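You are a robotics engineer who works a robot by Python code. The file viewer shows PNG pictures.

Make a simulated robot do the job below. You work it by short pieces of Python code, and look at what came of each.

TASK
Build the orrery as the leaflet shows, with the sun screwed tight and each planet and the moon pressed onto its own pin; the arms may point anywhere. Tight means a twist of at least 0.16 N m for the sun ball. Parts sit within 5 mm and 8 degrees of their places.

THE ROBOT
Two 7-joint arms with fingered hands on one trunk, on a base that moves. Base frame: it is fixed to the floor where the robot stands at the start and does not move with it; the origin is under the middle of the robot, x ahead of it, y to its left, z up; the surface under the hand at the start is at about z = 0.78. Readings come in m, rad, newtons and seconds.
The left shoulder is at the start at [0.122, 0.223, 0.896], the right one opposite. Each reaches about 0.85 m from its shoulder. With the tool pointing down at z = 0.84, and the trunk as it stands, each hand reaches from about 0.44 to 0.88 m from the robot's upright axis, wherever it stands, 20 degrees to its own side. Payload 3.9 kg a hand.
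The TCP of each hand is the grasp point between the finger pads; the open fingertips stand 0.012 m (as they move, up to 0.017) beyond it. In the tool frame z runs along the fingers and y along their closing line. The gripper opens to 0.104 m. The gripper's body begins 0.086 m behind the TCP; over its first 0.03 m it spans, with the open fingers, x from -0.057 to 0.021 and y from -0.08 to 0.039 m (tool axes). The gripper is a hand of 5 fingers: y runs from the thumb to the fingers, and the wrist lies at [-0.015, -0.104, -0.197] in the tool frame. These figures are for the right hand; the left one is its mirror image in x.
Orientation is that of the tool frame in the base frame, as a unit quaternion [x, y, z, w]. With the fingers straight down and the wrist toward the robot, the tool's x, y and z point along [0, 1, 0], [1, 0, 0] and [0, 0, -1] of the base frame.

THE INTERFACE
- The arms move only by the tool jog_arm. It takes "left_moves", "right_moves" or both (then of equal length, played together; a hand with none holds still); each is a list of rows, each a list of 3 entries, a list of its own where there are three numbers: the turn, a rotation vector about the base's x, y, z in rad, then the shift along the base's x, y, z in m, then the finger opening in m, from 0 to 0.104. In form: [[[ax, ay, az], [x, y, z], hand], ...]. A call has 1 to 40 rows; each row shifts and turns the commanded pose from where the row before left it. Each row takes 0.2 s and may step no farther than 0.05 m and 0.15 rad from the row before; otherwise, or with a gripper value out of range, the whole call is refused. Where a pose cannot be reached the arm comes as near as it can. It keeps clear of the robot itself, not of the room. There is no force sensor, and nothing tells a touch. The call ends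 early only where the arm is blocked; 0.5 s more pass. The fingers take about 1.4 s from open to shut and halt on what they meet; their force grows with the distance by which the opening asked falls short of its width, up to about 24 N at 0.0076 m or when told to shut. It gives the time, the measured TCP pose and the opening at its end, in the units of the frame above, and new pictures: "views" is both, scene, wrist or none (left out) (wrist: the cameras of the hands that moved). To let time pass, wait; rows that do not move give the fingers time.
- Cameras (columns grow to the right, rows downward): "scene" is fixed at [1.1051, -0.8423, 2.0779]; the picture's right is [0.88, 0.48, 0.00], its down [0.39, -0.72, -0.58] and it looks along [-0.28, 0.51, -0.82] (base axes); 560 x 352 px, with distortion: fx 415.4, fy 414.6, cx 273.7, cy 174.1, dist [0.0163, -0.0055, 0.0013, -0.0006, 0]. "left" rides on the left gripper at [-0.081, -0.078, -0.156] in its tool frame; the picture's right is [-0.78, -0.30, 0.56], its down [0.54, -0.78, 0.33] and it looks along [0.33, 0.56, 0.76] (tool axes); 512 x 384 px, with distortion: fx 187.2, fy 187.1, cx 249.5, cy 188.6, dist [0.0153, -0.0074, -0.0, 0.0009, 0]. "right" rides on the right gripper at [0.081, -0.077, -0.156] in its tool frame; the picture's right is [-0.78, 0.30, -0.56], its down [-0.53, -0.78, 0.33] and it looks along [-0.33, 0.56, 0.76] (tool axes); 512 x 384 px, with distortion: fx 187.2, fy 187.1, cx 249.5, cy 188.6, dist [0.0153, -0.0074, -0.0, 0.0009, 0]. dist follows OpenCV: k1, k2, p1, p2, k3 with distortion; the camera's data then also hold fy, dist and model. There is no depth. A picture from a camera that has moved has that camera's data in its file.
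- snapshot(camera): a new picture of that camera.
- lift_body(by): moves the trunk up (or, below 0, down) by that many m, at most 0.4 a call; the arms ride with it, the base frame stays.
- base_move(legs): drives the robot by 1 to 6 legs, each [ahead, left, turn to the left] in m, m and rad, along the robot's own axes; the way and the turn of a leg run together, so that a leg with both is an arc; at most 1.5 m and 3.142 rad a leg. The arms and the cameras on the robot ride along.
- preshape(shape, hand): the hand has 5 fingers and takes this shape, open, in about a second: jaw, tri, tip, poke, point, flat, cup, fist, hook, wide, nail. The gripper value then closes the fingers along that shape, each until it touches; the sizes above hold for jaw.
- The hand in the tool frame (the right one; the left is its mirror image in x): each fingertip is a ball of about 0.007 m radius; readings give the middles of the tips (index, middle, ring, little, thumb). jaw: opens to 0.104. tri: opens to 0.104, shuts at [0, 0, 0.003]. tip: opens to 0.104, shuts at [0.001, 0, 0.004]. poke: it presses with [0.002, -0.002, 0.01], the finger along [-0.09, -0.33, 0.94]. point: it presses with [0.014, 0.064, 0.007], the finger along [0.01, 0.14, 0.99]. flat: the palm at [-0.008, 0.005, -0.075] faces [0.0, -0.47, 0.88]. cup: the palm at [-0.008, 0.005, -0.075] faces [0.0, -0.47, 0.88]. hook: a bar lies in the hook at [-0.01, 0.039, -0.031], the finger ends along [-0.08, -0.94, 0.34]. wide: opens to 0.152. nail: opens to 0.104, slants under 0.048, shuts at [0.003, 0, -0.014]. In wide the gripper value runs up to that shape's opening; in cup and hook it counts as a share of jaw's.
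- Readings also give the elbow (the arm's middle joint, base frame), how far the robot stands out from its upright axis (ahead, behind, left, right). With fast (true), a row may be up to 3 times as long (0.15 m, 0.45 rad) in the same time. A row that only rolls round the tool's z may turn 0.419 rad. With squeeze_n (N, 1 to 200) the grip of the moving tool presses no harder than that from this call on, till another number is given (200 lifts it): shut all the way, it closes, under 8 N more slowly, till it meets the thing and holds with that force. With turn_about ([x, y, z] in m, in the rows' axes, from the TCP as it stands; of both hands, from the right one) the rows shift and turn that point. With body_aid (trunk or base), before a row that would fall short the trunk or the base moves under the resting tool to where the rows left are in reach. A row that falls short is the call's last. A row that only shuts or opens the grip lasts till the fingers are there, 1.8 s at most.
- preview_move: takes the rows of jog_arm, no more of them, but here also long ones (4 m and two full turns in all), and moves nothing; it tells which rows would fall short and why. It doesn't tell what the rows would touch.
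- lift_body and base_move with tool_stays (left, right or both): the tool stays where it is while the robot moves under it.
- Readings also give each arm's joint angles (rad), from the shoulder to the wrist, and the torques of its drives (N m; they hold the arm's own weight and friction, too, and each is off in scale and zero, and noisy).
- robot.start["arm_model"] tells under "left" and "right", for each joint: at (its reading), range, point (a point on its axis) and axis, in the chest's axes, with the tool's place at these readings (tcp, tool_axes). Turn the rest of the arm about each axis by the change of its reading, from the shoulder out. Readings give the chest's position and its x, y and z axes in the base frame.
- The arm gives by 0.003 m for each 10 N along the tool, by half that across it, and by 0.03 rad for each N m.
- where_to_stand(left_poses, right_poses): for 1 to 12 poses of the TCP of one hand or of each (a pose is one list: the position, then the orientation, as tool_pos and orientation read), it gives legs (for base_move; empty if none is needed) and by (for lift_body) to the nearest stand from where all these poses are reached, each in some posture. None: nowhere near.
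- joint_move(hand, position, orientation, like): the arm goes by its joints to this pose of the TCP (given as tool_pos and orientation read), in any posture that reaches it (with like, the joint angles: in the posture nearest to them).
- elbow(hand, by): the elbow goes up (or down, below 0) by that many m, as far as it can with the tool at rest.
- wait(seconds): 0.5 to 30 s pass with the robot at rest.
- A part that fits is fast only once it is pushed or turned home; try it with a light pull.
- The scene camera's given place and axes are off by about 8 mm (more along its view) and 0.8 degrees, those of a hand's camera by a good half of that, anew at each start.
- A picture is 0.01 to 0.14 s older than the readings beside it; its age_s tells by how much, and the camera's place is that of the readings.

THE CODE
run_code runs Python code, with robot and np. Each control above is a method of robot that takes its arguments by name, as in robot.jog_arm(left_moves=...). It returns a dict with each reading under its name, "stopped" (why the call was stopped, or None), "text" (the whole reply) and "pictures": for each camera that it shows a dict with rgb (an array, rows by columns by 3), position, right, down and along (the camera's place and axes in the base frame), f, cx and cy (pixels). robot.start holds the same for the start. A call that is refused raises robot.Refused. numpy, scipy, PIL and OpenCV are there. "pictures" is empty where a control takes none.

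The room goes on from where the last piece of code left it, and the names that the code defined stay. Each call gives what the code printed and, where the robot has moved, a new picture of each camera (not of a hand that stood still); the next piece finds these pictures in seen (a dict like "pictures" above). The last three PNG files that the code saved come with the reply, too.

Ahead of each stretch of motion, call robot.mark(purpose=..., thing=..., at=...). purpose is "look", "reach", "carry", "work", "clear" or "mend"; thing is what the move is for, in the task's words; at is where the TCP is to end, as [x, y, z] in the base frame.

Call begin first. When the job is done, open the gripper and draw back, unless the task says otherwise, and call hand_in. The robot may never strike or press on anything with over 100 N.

Request:
begin()

```text
The code runs in /workdir/runs/start0.
clock: 0.0
left_tool_pos: [0.5225, 0.1054, 1.08]
left_orientation: [0.706, 0.708, 0.0, 0.0]
left_width: 0.1035
left_shape: jaw
left_fingertips: [[-0.0062, 0.0582, 0.0032], [0.0104, 0.0592, 0.0045], [0.0282, 0.0601, -0.0001], [0.043, 0.0564, -0.0189], [-0.0002, -0.0591, 0.0023]]
left_joint angles: [2.606, 0.435, -1.117, 1.477, 1.504, -2.012, 1.023]
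left_joint torques: [12.96, -0.5, 4.34, -2.16, -0.55, 0.52, 0.03]
left_elbow: [0.365, 0.3442, 1.0818]
right_tool_pos: [0.4295, -0.3187, 1.012]
right_orientation: [0.707, 0.707, 0.0, 0.0]
right_width: 0.1039
right_shape: jaw
right_fingertips: [[0.0061, 0.0584, 0.0033], [-0.0113, 0.0588, 0.0044], [-0.0283, 0.0588, 0.0001], [-0.0427, 0.0566, -0.0194], [-0.0005, -0.059, 0.0022]]
right_joint angles: [0.67, 2.194, 0.478, 1.941, 2.114, -1.384, 0.586]
right_joint torques: [5.64, 10.63, 5.86, -4.89, -0.21, 0.48, 0.05]
right_elbow: [0.0876, -0.4848, 1.0931]
trunk travel left (down, up): [-0.05, 0.341]
robot x, y, heading: [0.0023, 0.0031, 0.004]
stands out: [0.598, 0.457, 0.422, 0.565]
chest position: [0.0876, -0.0008, 0.9115]
chest axes: [[0.9163, 0.0004, -0.4006], [0.0, 1.0, 0.001], [0.4006, -0.0009, 0.9163]]
at 0 s; pictures: scene, right, left
```

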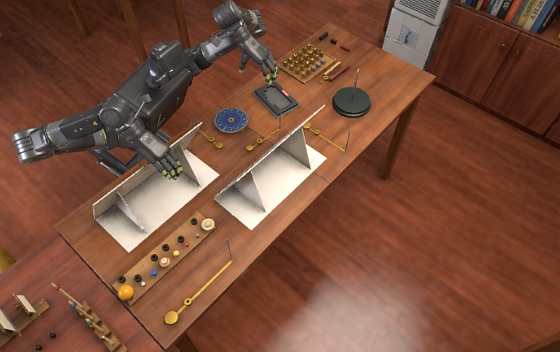

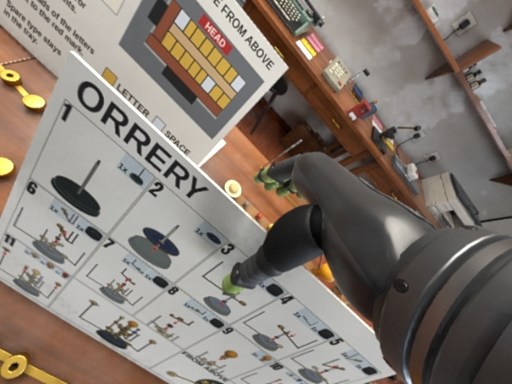

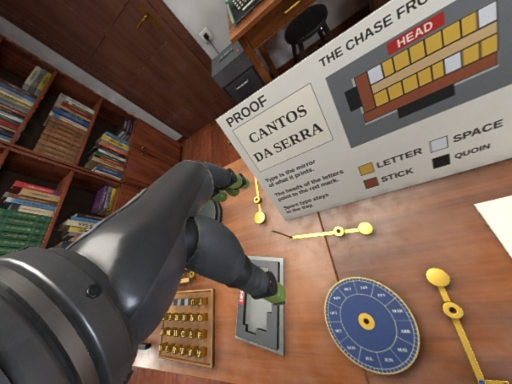

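```python
import numpy as np, cv2, json
from PIL import Image
S=robot.start
print(S.keys())
for k,v in S['pictures'].items():
    print(k,{a:(b if a!='rgb' else b.shape) for a,b in v.items()})
print(json.dumps(S['arm_model'],default=lambda o:o.tolist()))
def save(img,name,s=2,box=None):
    if box is not None:
        x0,y0,x1,y1=box; img=img[y0:y1,x0:x1]
    im=cv2.resize(np.ascontiguousarray(img),None,fx=s,fy=s,interpolation=cv2.INTER_CUBIC)
    Image.fromarray(im).save(name)
P=S['pictures']
save(P['scene']['rgb'],'scene.png',3)
save(P['right']['rgb'],'right.png',3)
save(P['left']['rgb'],'left.png',3)
```

```text
dict_keys(['stopped', 'text', 'clock', 'left_tool_pos', 'left_orientation', 'left_width', 'left_shape', 'left_fingertips', 'left_joint angles', 'left_joint torques', 'left_elbow', 'right_tool_pos', 'right_orientation', 'right_width', 'right_shape', 'right_fingertips', 'right_joint angles', 'right_joint torques', 'right_elbow', 'trunk travel left (down, up)', 'robot x, y, heading', 'stands out', 'chest position', 'chest axes', 'pictures', 'arm_model'])
scene {'position': array([ 1.1051, -0.8423,  2.0779]), 'right': array([0.877 , 0.4805, 0.    ]), 'down': array([ 0.3922, -0.716 , -0.5775]), 'along': array([-0.2775,  0.5065, -0.8164]), 'f': 415.4, 'cx': 273.7, 'cy': 174.1, 'fy': 414.6, 'dist': array([ 0.0163, -0.0055,  0.0013, -0.0006,  0.    ]), 'model': 'radial', 'age_s': 0.122, 'rgb': (352, 560, 3)}
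right {'position': array([ 0.3502, -0.2366,  1.1675]), 'right': array([ 0.2969, -0.7758,  0.5567]), 'down': array([-0.7773, -0.535 , -0.331 ]), 'along': array([ 0.5548, -0.3345, -0.7618]), 'f': 187.2, 'cx': 249.5, 'cy': 188.6, 'fy': 187.1, 'dist': array([ 0.0153, -0.0074, -0.    ,  0.0009,  0.    ]), 'model': 'radial', 'age_s': 0.105, 'rgb': (384, 512, 3)}
left {'position': array([0.4438, 0.0219, 1.2356]), 'right': array([-0.2949, -0.7761, -0.5574]), 'down': array([-0.7783,  0.5336, -0.3312]), 'along': array([ 0.5545,  0.3361, -0.7614]), 'f': 187.2, 'cx': 249.5, 'cy': 188.6, 'fy': 187.1, 'dist': array([ 0.0153, -0.0074, -0.    ,  0.0009,  0.    ]), 'model': 'radial', 'age_s': 0.103, 'rgb': (384, 512, 3)}
{"left": {"at": [2.6063, 0.43494, -1.11684, 1.47602, 1.505, -2.01219, 1.02276], "range": [[-1.15192, 2.96706], [-0.40143, 2.56563], [-2.56563, 2.56563], [0.03491, 2.51327], [-2.86234, 2.86234], [-2.00713, 2.00713], [-3.00197, 3.00197]], "point": [[0.0376, 0.1544, -0.0002], [0.0377, 0.2239, -0.0003], [0.083, 0.2654, 0.0765], [0.1849, 0.3458, 0.2665], [0.1808, 0.2812, 0.3412], [0.1517, 0.1227, 0.4689], [0.1997, 0.1227, 0.4419]], "axis": [[-0.0004, -1.0, 0.0009], [-0.8614, 0.0008, 0.5079], [-0.4608, -0.4219, -0.7808], [0.8679, -0.3983, -0.297], [0.1413, 0.7709, -0.6211], [-0.4181, -0.5222, -0.7433], [-0.8717, 0.0004, 0.4901]], "slides": [false, false, false, false, false, false, false], "tcp": [0.3265, 0.1075, 0.3301], "tool_axes": [[-0.0004, 1.0, -0.0015], [0.916, 0.001, 0.4012], [0.4012, -0.0012, -0.916]]}, "right": {"at": [0.66968, 2.1937, 0.47752, 1.94098, 2.11342, -1.38422, 0.58643], "range": [[-1.15192, 2.96706], [-0.40143, 2.56563], [-2.56563, 2.56563], [0.03491, 2.51327], [-2.86234, 2.86234], [-2.00713, 2.00713], [-3.00197, 3.00197]], "point": [[0.0375, -0.1527, 0.0001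], [0.0375, -0.2222, 0.0002], [0.0018, -0.3019, 0.0451], [-0.0724, -0.4827, 0.1668], [-0.0213, -0.4432, 0.2417], [0.0944, -0.3313, 0.3696], [0.1424, -0.3314, 0.3427]], "axis": [[-0.0004, -1.0, 0.0009], [-0.7825, -0.0003, -0.6227], [-0.3636, -0.8117, 0.4572], [-0.8086, 0.5186, 0.2778], [0.5628, 0.5442, 0.6222], [0.2706, -0.8326, 0.4834], [0.8719, -0.0009, -0.4897]], "slides": [false, false, false, false, false, false, false], "tcp": [0.2693, -0.3166, 0.2309], "tool_axes": [[0.0005, 1.0, -0.001], [0.9158, 0.0, 0.4016], [0.4016, -0.0011, -0.9158]]}}
at 0 s; pictures: scene.png, right.png, left.png
```

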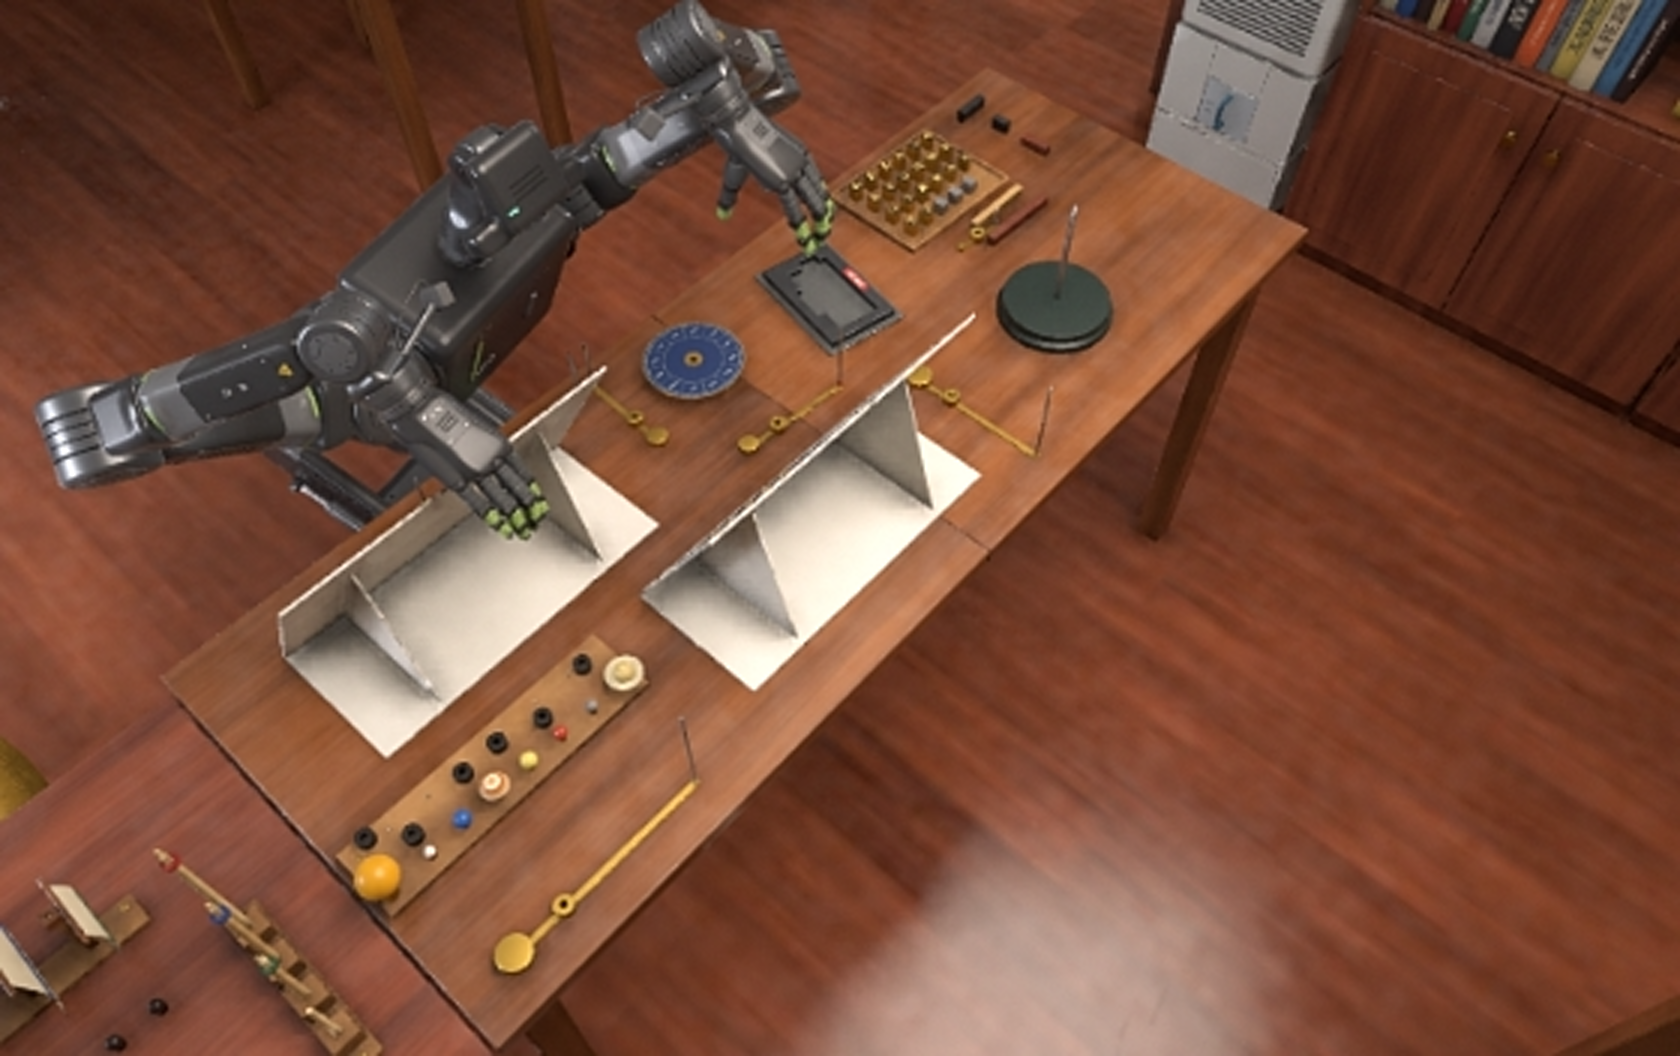

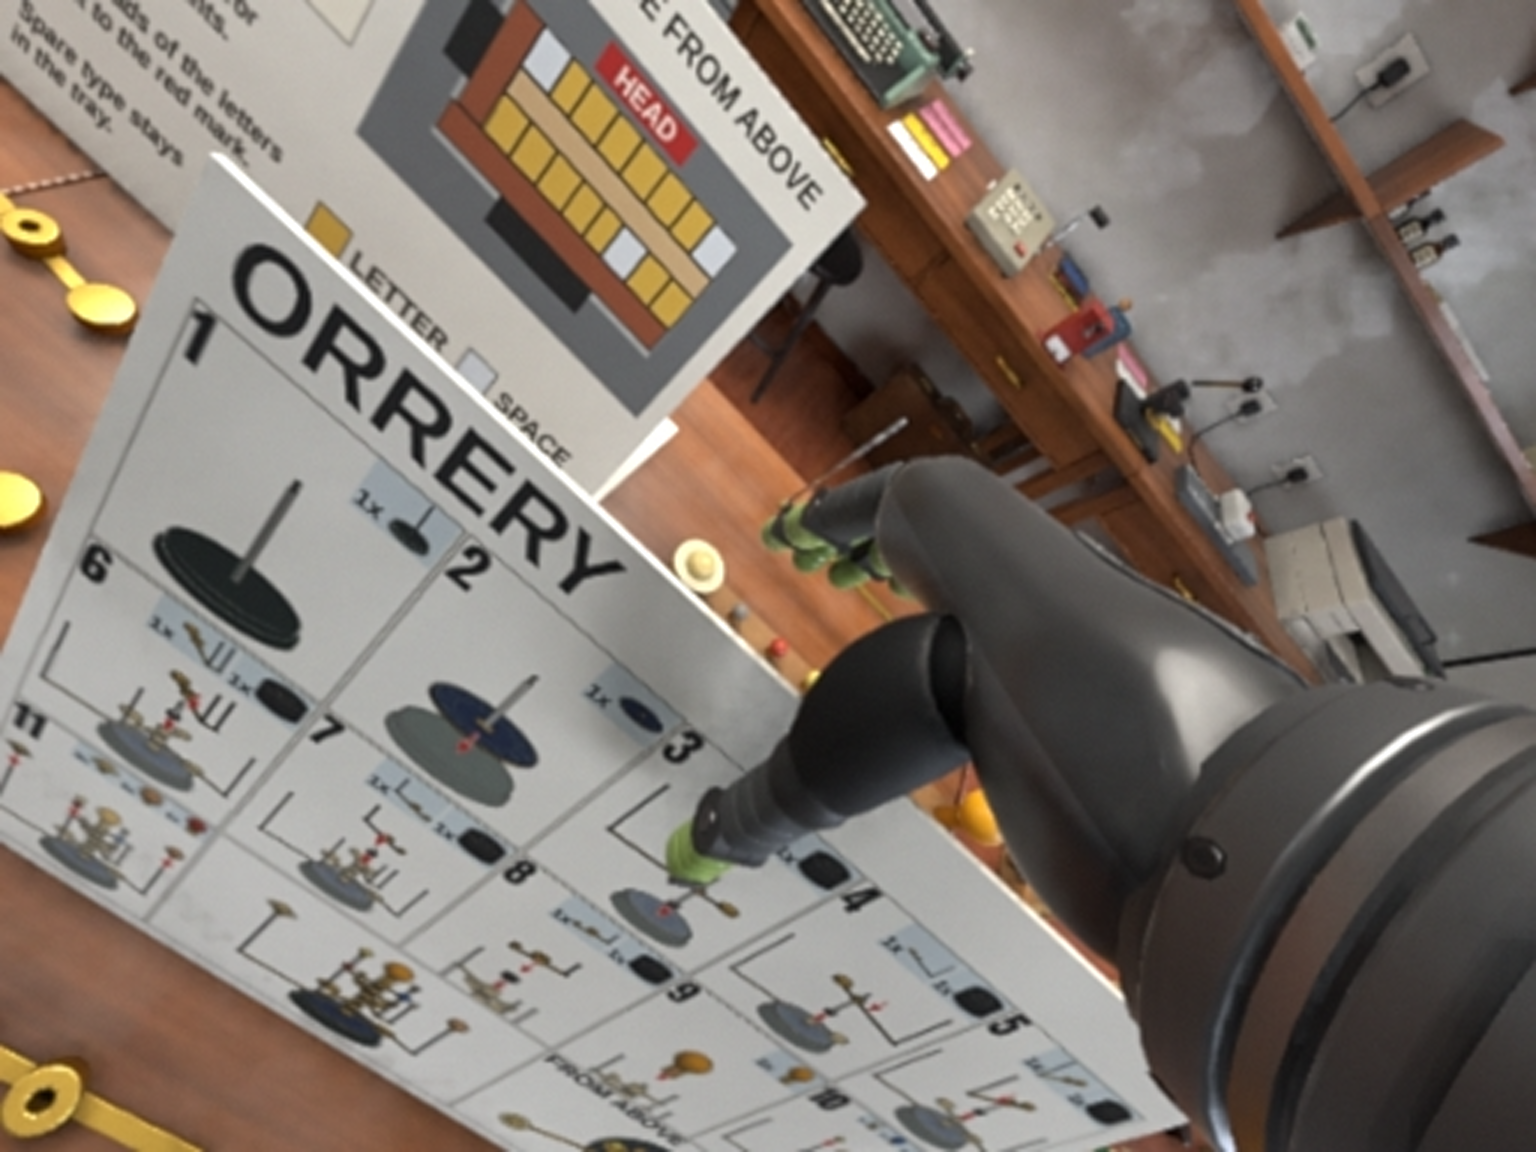

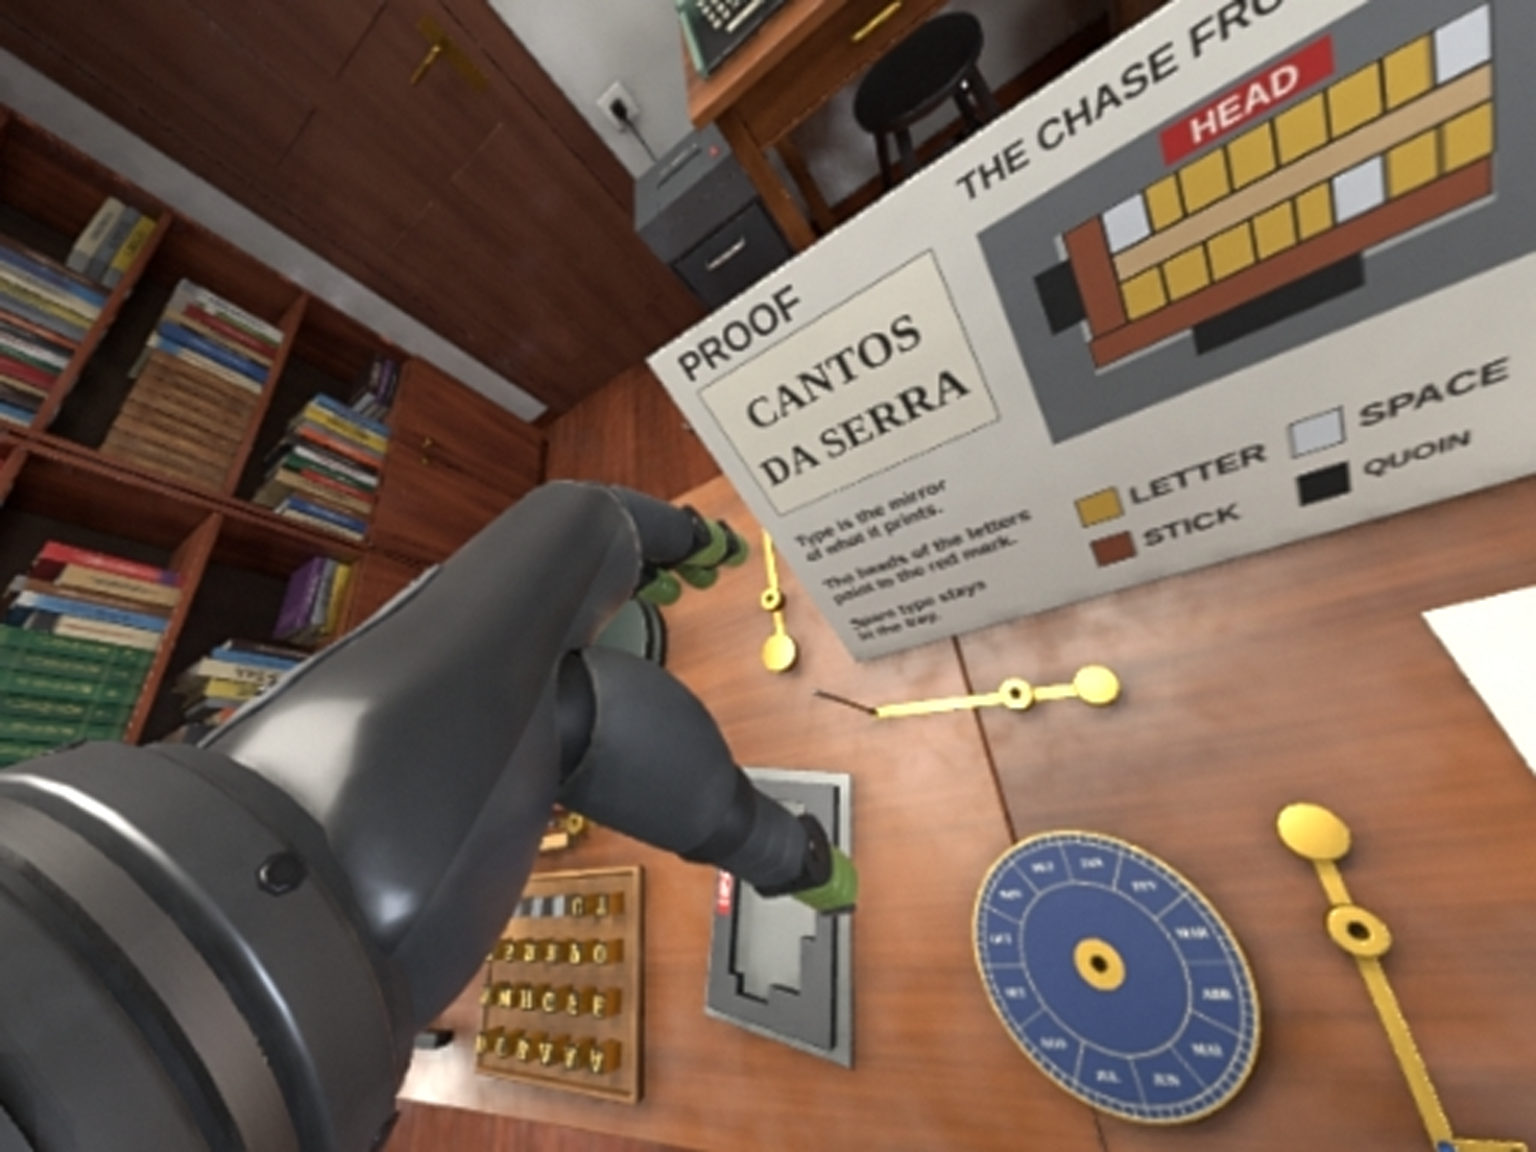

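```python
from scipy.spatial.transform import Rotation as Rot
def KD(c):
    return np.array([[c['f'],0,c['cx']],[0,c.get('fy',c['f']),c['cy']],[0,0,1.]]),np.array(c['dist'],float)
def RC(c):
    R=np.array([c['right'],c['down'],c['along']],float)
    u,s,vt=np.linalg.svd(R); return u@vt
def proj(c,P):
    P=np.asarray(P,float); sh=P.shape[:-1]
    q=(P.reshape(-1,3)-np.array(c['position']))@RC(c).T
    z=q[:,2]; x=q[:,0]/z; y=q[:,1]/z
    k1,k2,p1,p2,k3=c['dist']; r2=x*x+y*y
    f=1+k1*r2+k2*r2*r2+k3*r2**3
    xd=x*f+2*p1*x*y+p2*(r2+2*x*x); yd=y*f+p1*(r2+2*y*y)+2*p2*x*y
    uv=np.stack([c['f']*xd+c['cx'],c['fy']*yd+c['cy']],-1)
    uv[(z<=0.005)|(r2>4.5)]=-1e4
    return uv.reshape(*sh,2)
def ray(c,uv):
    K,D=KD(c)
    p=cv2.undistortPointsIter(np.array(uv,float).reshape(-1,1,2),K,D,None,None,(3,50,1e-9)).reshape(-1,2)
    d=np.c_[p,np.ones(len(p))]@RC(c); d/=np.linalg.norm(d,axis=1)[:,None]
    return d[0] if np.ndim(uv)==1 else d
def onz(c,uv,z):
    d=ray(c,uv); o=np.array(c['position'])
    t=(z-o[2])/d[...,2]
    return o+d*np.asarray(t)[...,None]
def tri(obs):
    A=np.zeros((3,3));b=np.zeros(3)
    for c,uv in obs:
        d=ray(c,uv);M=np.eye(3)-np.outer(d,d);A+=M;b+=M@np.array(c['position'])
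    p=np.linalg.solve(A,b)
    return p,[np.round(proj(c,p)-np.array(uv),2) for c,uv in obs]
def rect(c,O,U,V,w,h,res):
    # picture of plane: O top-left, U right, V down
    a=np.arange(int(w/res))*res;b=np.arange(int(h/res))*res
    G=np.array(O)[None,None]+a[None,:,None]*np.array(U)[None,None]+b[:,None,None]*np.array(V)[None,None]
    uv=proj(c,G).astype(np.float32)
    return cv2.remap(np.ascontiguousarray(c['rgb']),uv[...,0],uv[...,1],cv2.INTER_CUBIC)
def top(c,x0,x1,y0,y1,z,res,grid=None,name=None):
    # x up, y left
    im=rect(c,[x1,y1,z],[0,-1,0],[-1,0,0],y1-y0,x1-x0,res).copy()
    if grid:
        for x in np.arange(np.ceil(x0/grid)*grid,x1,grid):
            r=int(round((x1-x)/res)); cv2.line(im,(0,r),(12,r),(0,255,255),1); cv2.putText(im,'%.3g'%round(x,4),(14,r+4),0,0.4,(0,255,255),1)
            for y in np.arange(np.ceil(y0/grid)*grid,y1,grid):
                cv2.drawMarker(im,(int(round((y1-y)/res)),r),(0,255,255),cv2.MARKER_CROSS,5,1)
        for y in np.arange(np.ceil(y0/grid)*grid,y1,grid):
            q=int(round((y1-y)/res)); cv2.line(im,(q,0),(q,12),(0,255,255),1); cv2.putText(im,'%.3g'%round(y,4),(q-14,24),0,0.4,(0,255,255),1)
    if name: Image.fromarray(im).save(name)
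    return im
np.set_printoptions(precision=4,suppress=True,linewidth=160)
P0=S['pictures']
top(P0['scene'],0.15,1.1,-1.0,0.9,0.78,0.001,0.1,'t_scene.png')
top(P0['left'],0.15,1.1,-0.5,0.7,0.78,0.001,0.1,'t_left.png')
top(P0['right'],0.15,1.1,-0.9,0.3,0.78,0.001,0.1,'t_right.png');
```

```text
at 0 s; pictures: t_scene.png, t_left.png, t_right.png
```

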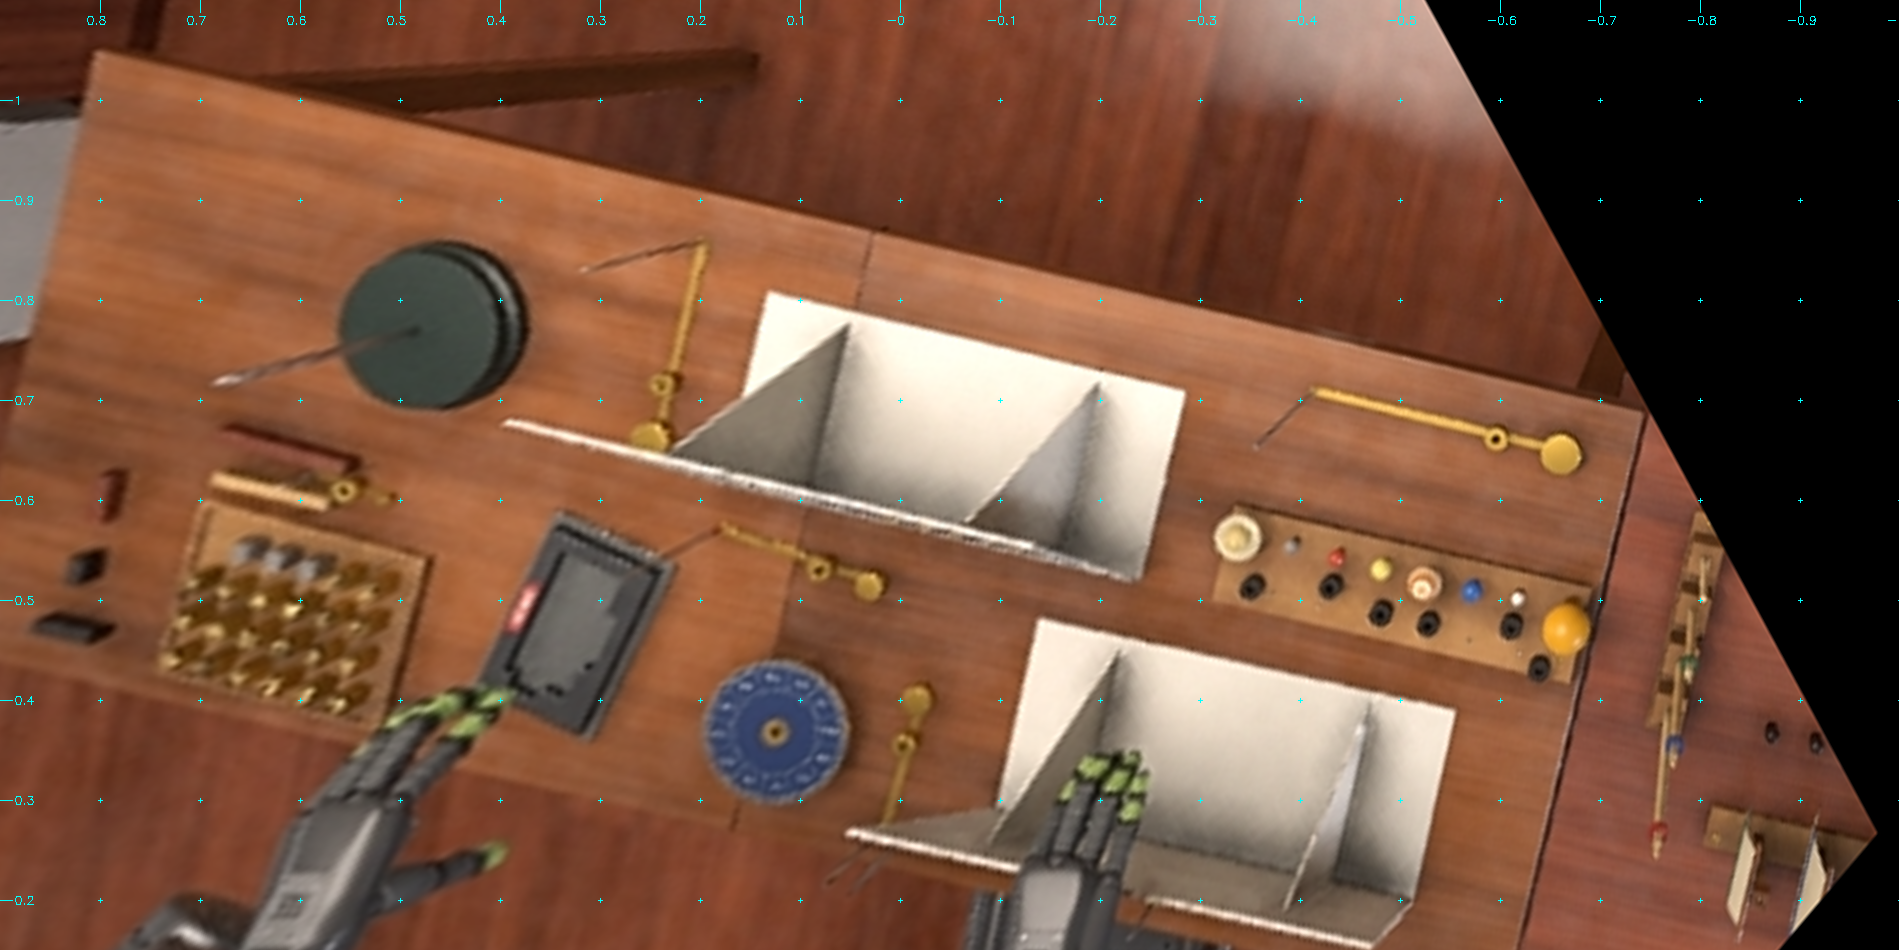

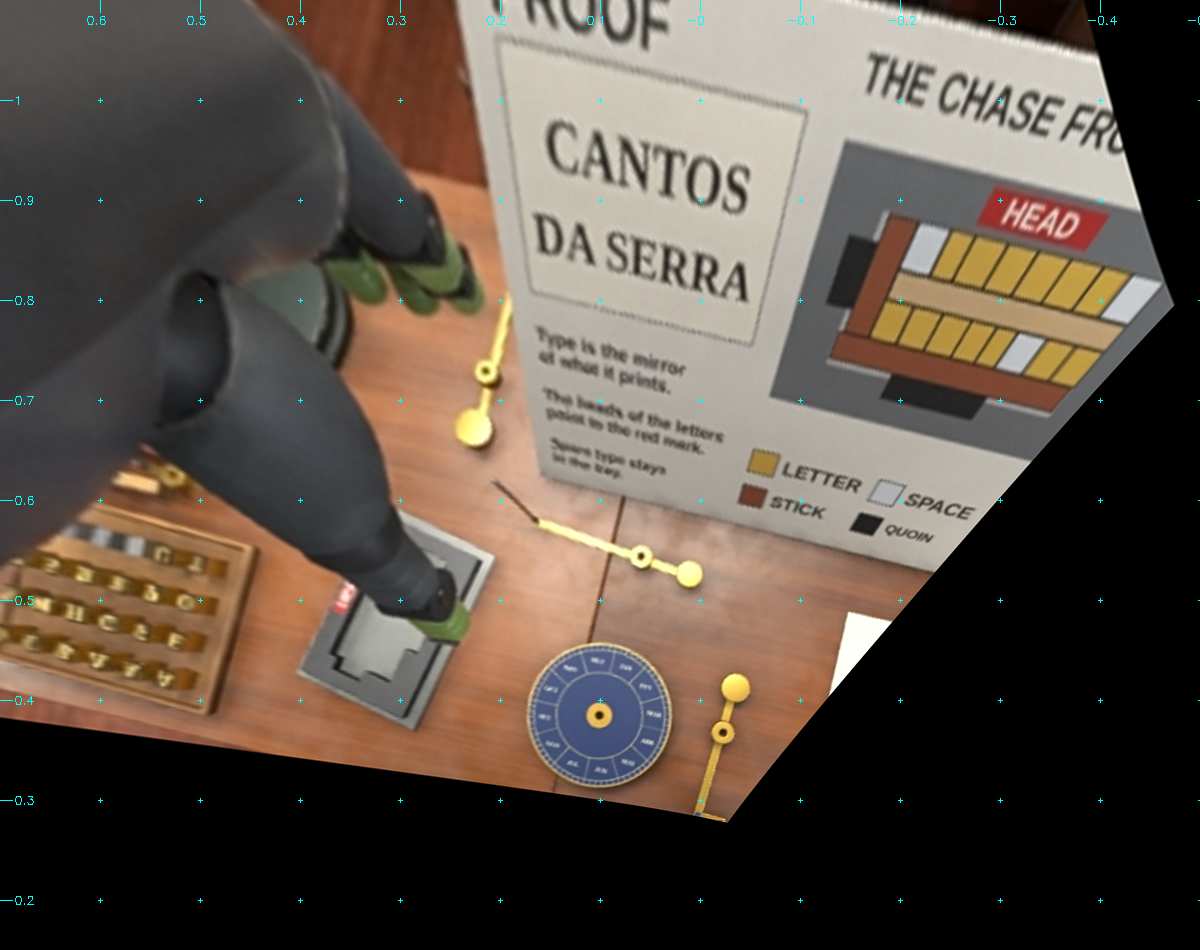

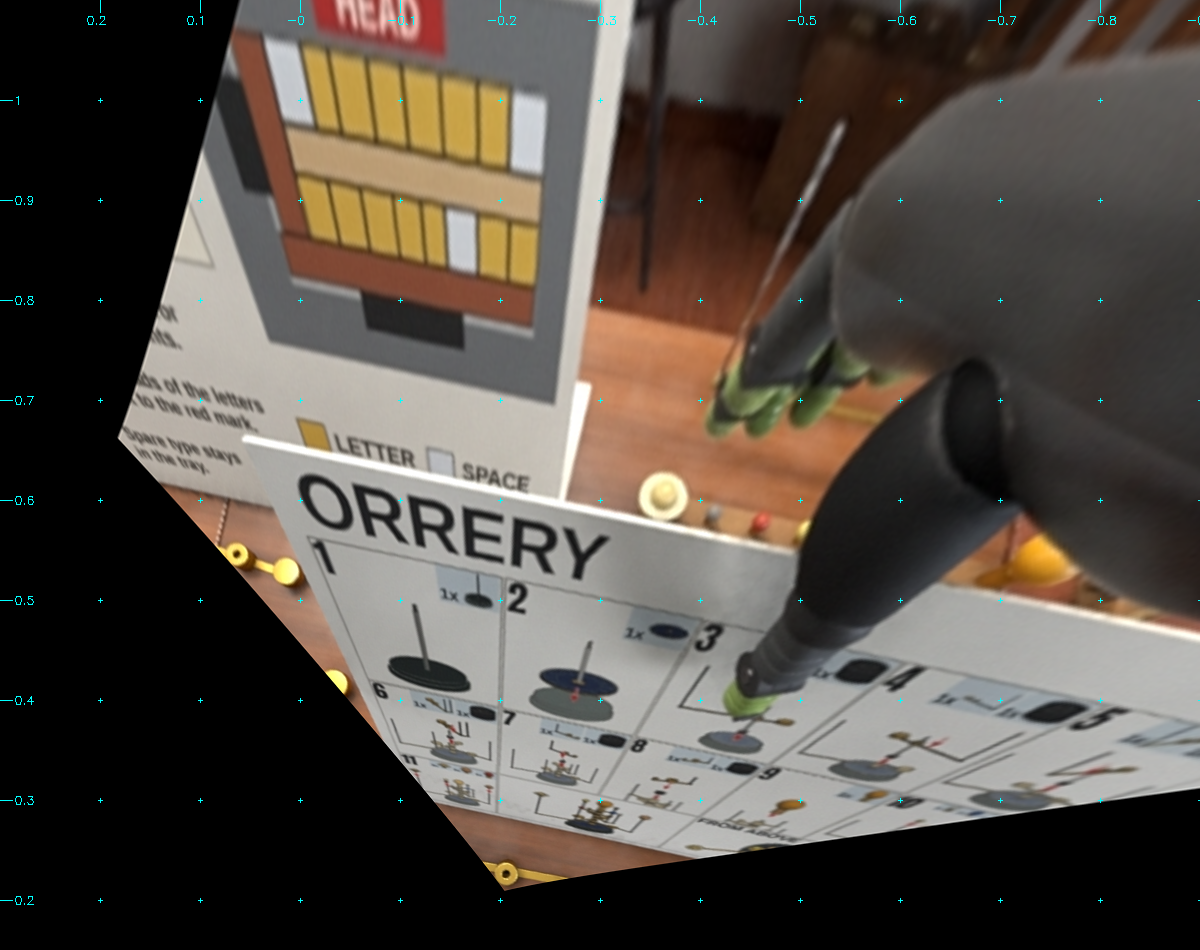

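```python
import time
sc,rc,lc=P0['scene'],P0['right'],P0['left']
def p3(u,v): return ((u+0.5)/3-0.5,(v+0.5)/3-0.5)
print('leaflet TL',tri([(sc,p3(606,368)),(rc,p3(216,155))]))
print('leaflet TR',tri([(sc,p3(279,614)),(rc,p3(1185,1128))]))
print('proof TL',tri([(sc,p3(975,315)),(lc,p3(648,360))]))
print('proof TR',tri([(sc,p3(643,598)),(rc,p3(866,202))]))
print('dial',tri([(sc,p3(693,358)),(lc,p3(1099,963))]))
print('E hub',tri([(sc,p3(778,424)),(lc,p3(1015,692))]),tri([(rc,p3(30,227)),(lc,p3(1015,692))]))
print('E cw',tri([(rc,p3(101,305)),(lc,p3(1096,684))]))
print('E pin',tri([(sc,p3(840,345)),(lc,p3(815,692))]))
print('C hub',tri([(sc,p3(951,396)),(lc,p3(770,598))]))
print('saturn',tri([(sc,p3(623,672)),(rc,p3(699,566))]))
print('A pin',tri([(sc,p3(681,717)),(rc,p3(906,421))]))
a=robot.snapshot(camera='right')
print(a.keys())
print(np.abs(a['pictures']['right']['rgb'].astype(int)-rc['rgb']).mean())
```

```text
leaflet TL (array([ 0.4468, -0.1412,  1.0502]), [array([-0.58,  1.56]), array([ -9.16, -10.39])])
leaflet TR (array([ 0.3469, -0.5422,  1.0334]), [array([2.33, 1.  ]), array([5.22, 8.5 ])])
proof TL (array([0.7678, 0.129 , 1.0463]), [array([-1.24,  2.08]), array([-4.31, -0.03])])
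proof TR (array([ 0.6444, -0.3152,  1.0364]), [array([  9.39, -10.43]), array([10.15, 28.57])])
dial (array([0.3913, 0.0937, 0.823 ]), [array([-0.15,  0.02]), array([-0.42, -0.28])])
E hub (array([0.5414, 0.0592, 0.8041]), [array([-0.68,  0.26]), array([-1.5 , -0.44])]) (array([0.5433, 0.0587, 0.7855]), [array([ 0.15, -0.03]), array([0.02, 0.09])])
E cw (array([0.5257, 0.0107, 0.785 ]), [array([-0.2 ,  0.06]), array([-0.03, -0.13])])
E pin (array([0.5806, 0.1654, 0.8792]), [array([ 0.17, -0.16]), array([0.43, 0.04])])
C hub (array([0.7209, 0.2123, 0.7997]), [array([-1.1,  1.2]), array([-2.23, -0.08])])
saturn (array([ 0.5779, -0.3512,  0.8174]), [array([ 0.25, -0.12]), array([0.17, 0.36])])
A pin (array([ 0.7103, -0.4145,  0.9431]), [array([ 0.32, -0.19]), array([0.19, 0.45])])
dict_keys(['stopped', 'text', 'taken', 'pictures'])
1.2940775553385417
at 0 s; pictures: none, as the robot has not moved
```

```python
def snap(cam,n=8):
    acc=None
    for i in range(n):
        c=robot.snapshot(camera=cam)['pictures'][cam]
        acc=c['rgb'].astype(float) if acc is None else acc+c['rgb']
    c=dict(c); c['rgbf']=(acc/n).astype(np.float32); c['rgb']=np.clip(acc/n+0.5,0,255).astype(np.uint8); c['cam']=cam
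    return c
sc0=snap('scene',16); rc0=snap('right',12); lc0=snap('left',12)
def zoom(c,box,s,name=None,step=None,pts=None,gamma=1.0):
    x0,y0,x1,y1=[int(v) for v in box]
    img=c['rgb'] if isinstance(c,dict) else c
    M=np.array([[1/s,0,x0+0.5/s-0.5],[0,1/s,y0+0.5/s-0.5]])
    im=cv2.warpAffine(np.ascontiguousarray(img),M,(int((x1-x0)*s),int((y1-y0)*s)),flags=cv2.INTER_CUBIC|cv2.WARP_INVERSE_MAP)
    if gamma!=1: im=(255*(im/255.)**gamma).astype(np.uint8)
    f=lambda u,v:(int(round((u-x0+0.5)*s-0.5)),int(round((v-y0+0.5)*s-0.5)))
    if step:
        for u in range(int(np.ceil(x0/step)*step),x1,step):
            q=f(u,0)[0]; cv2.line(im,(q,0),(q,8),(0,255,255),1); cv2.putText(im,str(u),(q-12,20),0,0.4,(0,255,255),1)
            for v in range(int(np.ceil(y0/step)*step),y1,step): cv2.circle(im,f(u,v),1,(0,255,255),-1)
        for v in range(int(np.ceil(y0/step)*step),y1,step):
            q=f(0,v)[1]; cv2.line(im,(0,q),(8,q),(0,255,255),1); cv2.putText(im,str(v),(10,q+4),0,0.4,(0,255,255),1)
    if pts is not None:
        for p in np.array(pts).reshape(-1,2):
            if abs(p[0])<5000: cv2.drawMarker(im,f(*p),(255,0,255),cv2.MARKER_CROSS,7,1)
    if name: Image.fromarray(im).save(name)
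    return im
zoom(sc0,(180,20,400,180),7,'z1.png',10)
zoom(sc0,(80,160,260,340),7,'z2.png',10)
zoom(rc0,(0,40,400,384),4,'z3.png',20);
```

```text
at 0 s; pictures: z1.png, z2.png, z3.png
```

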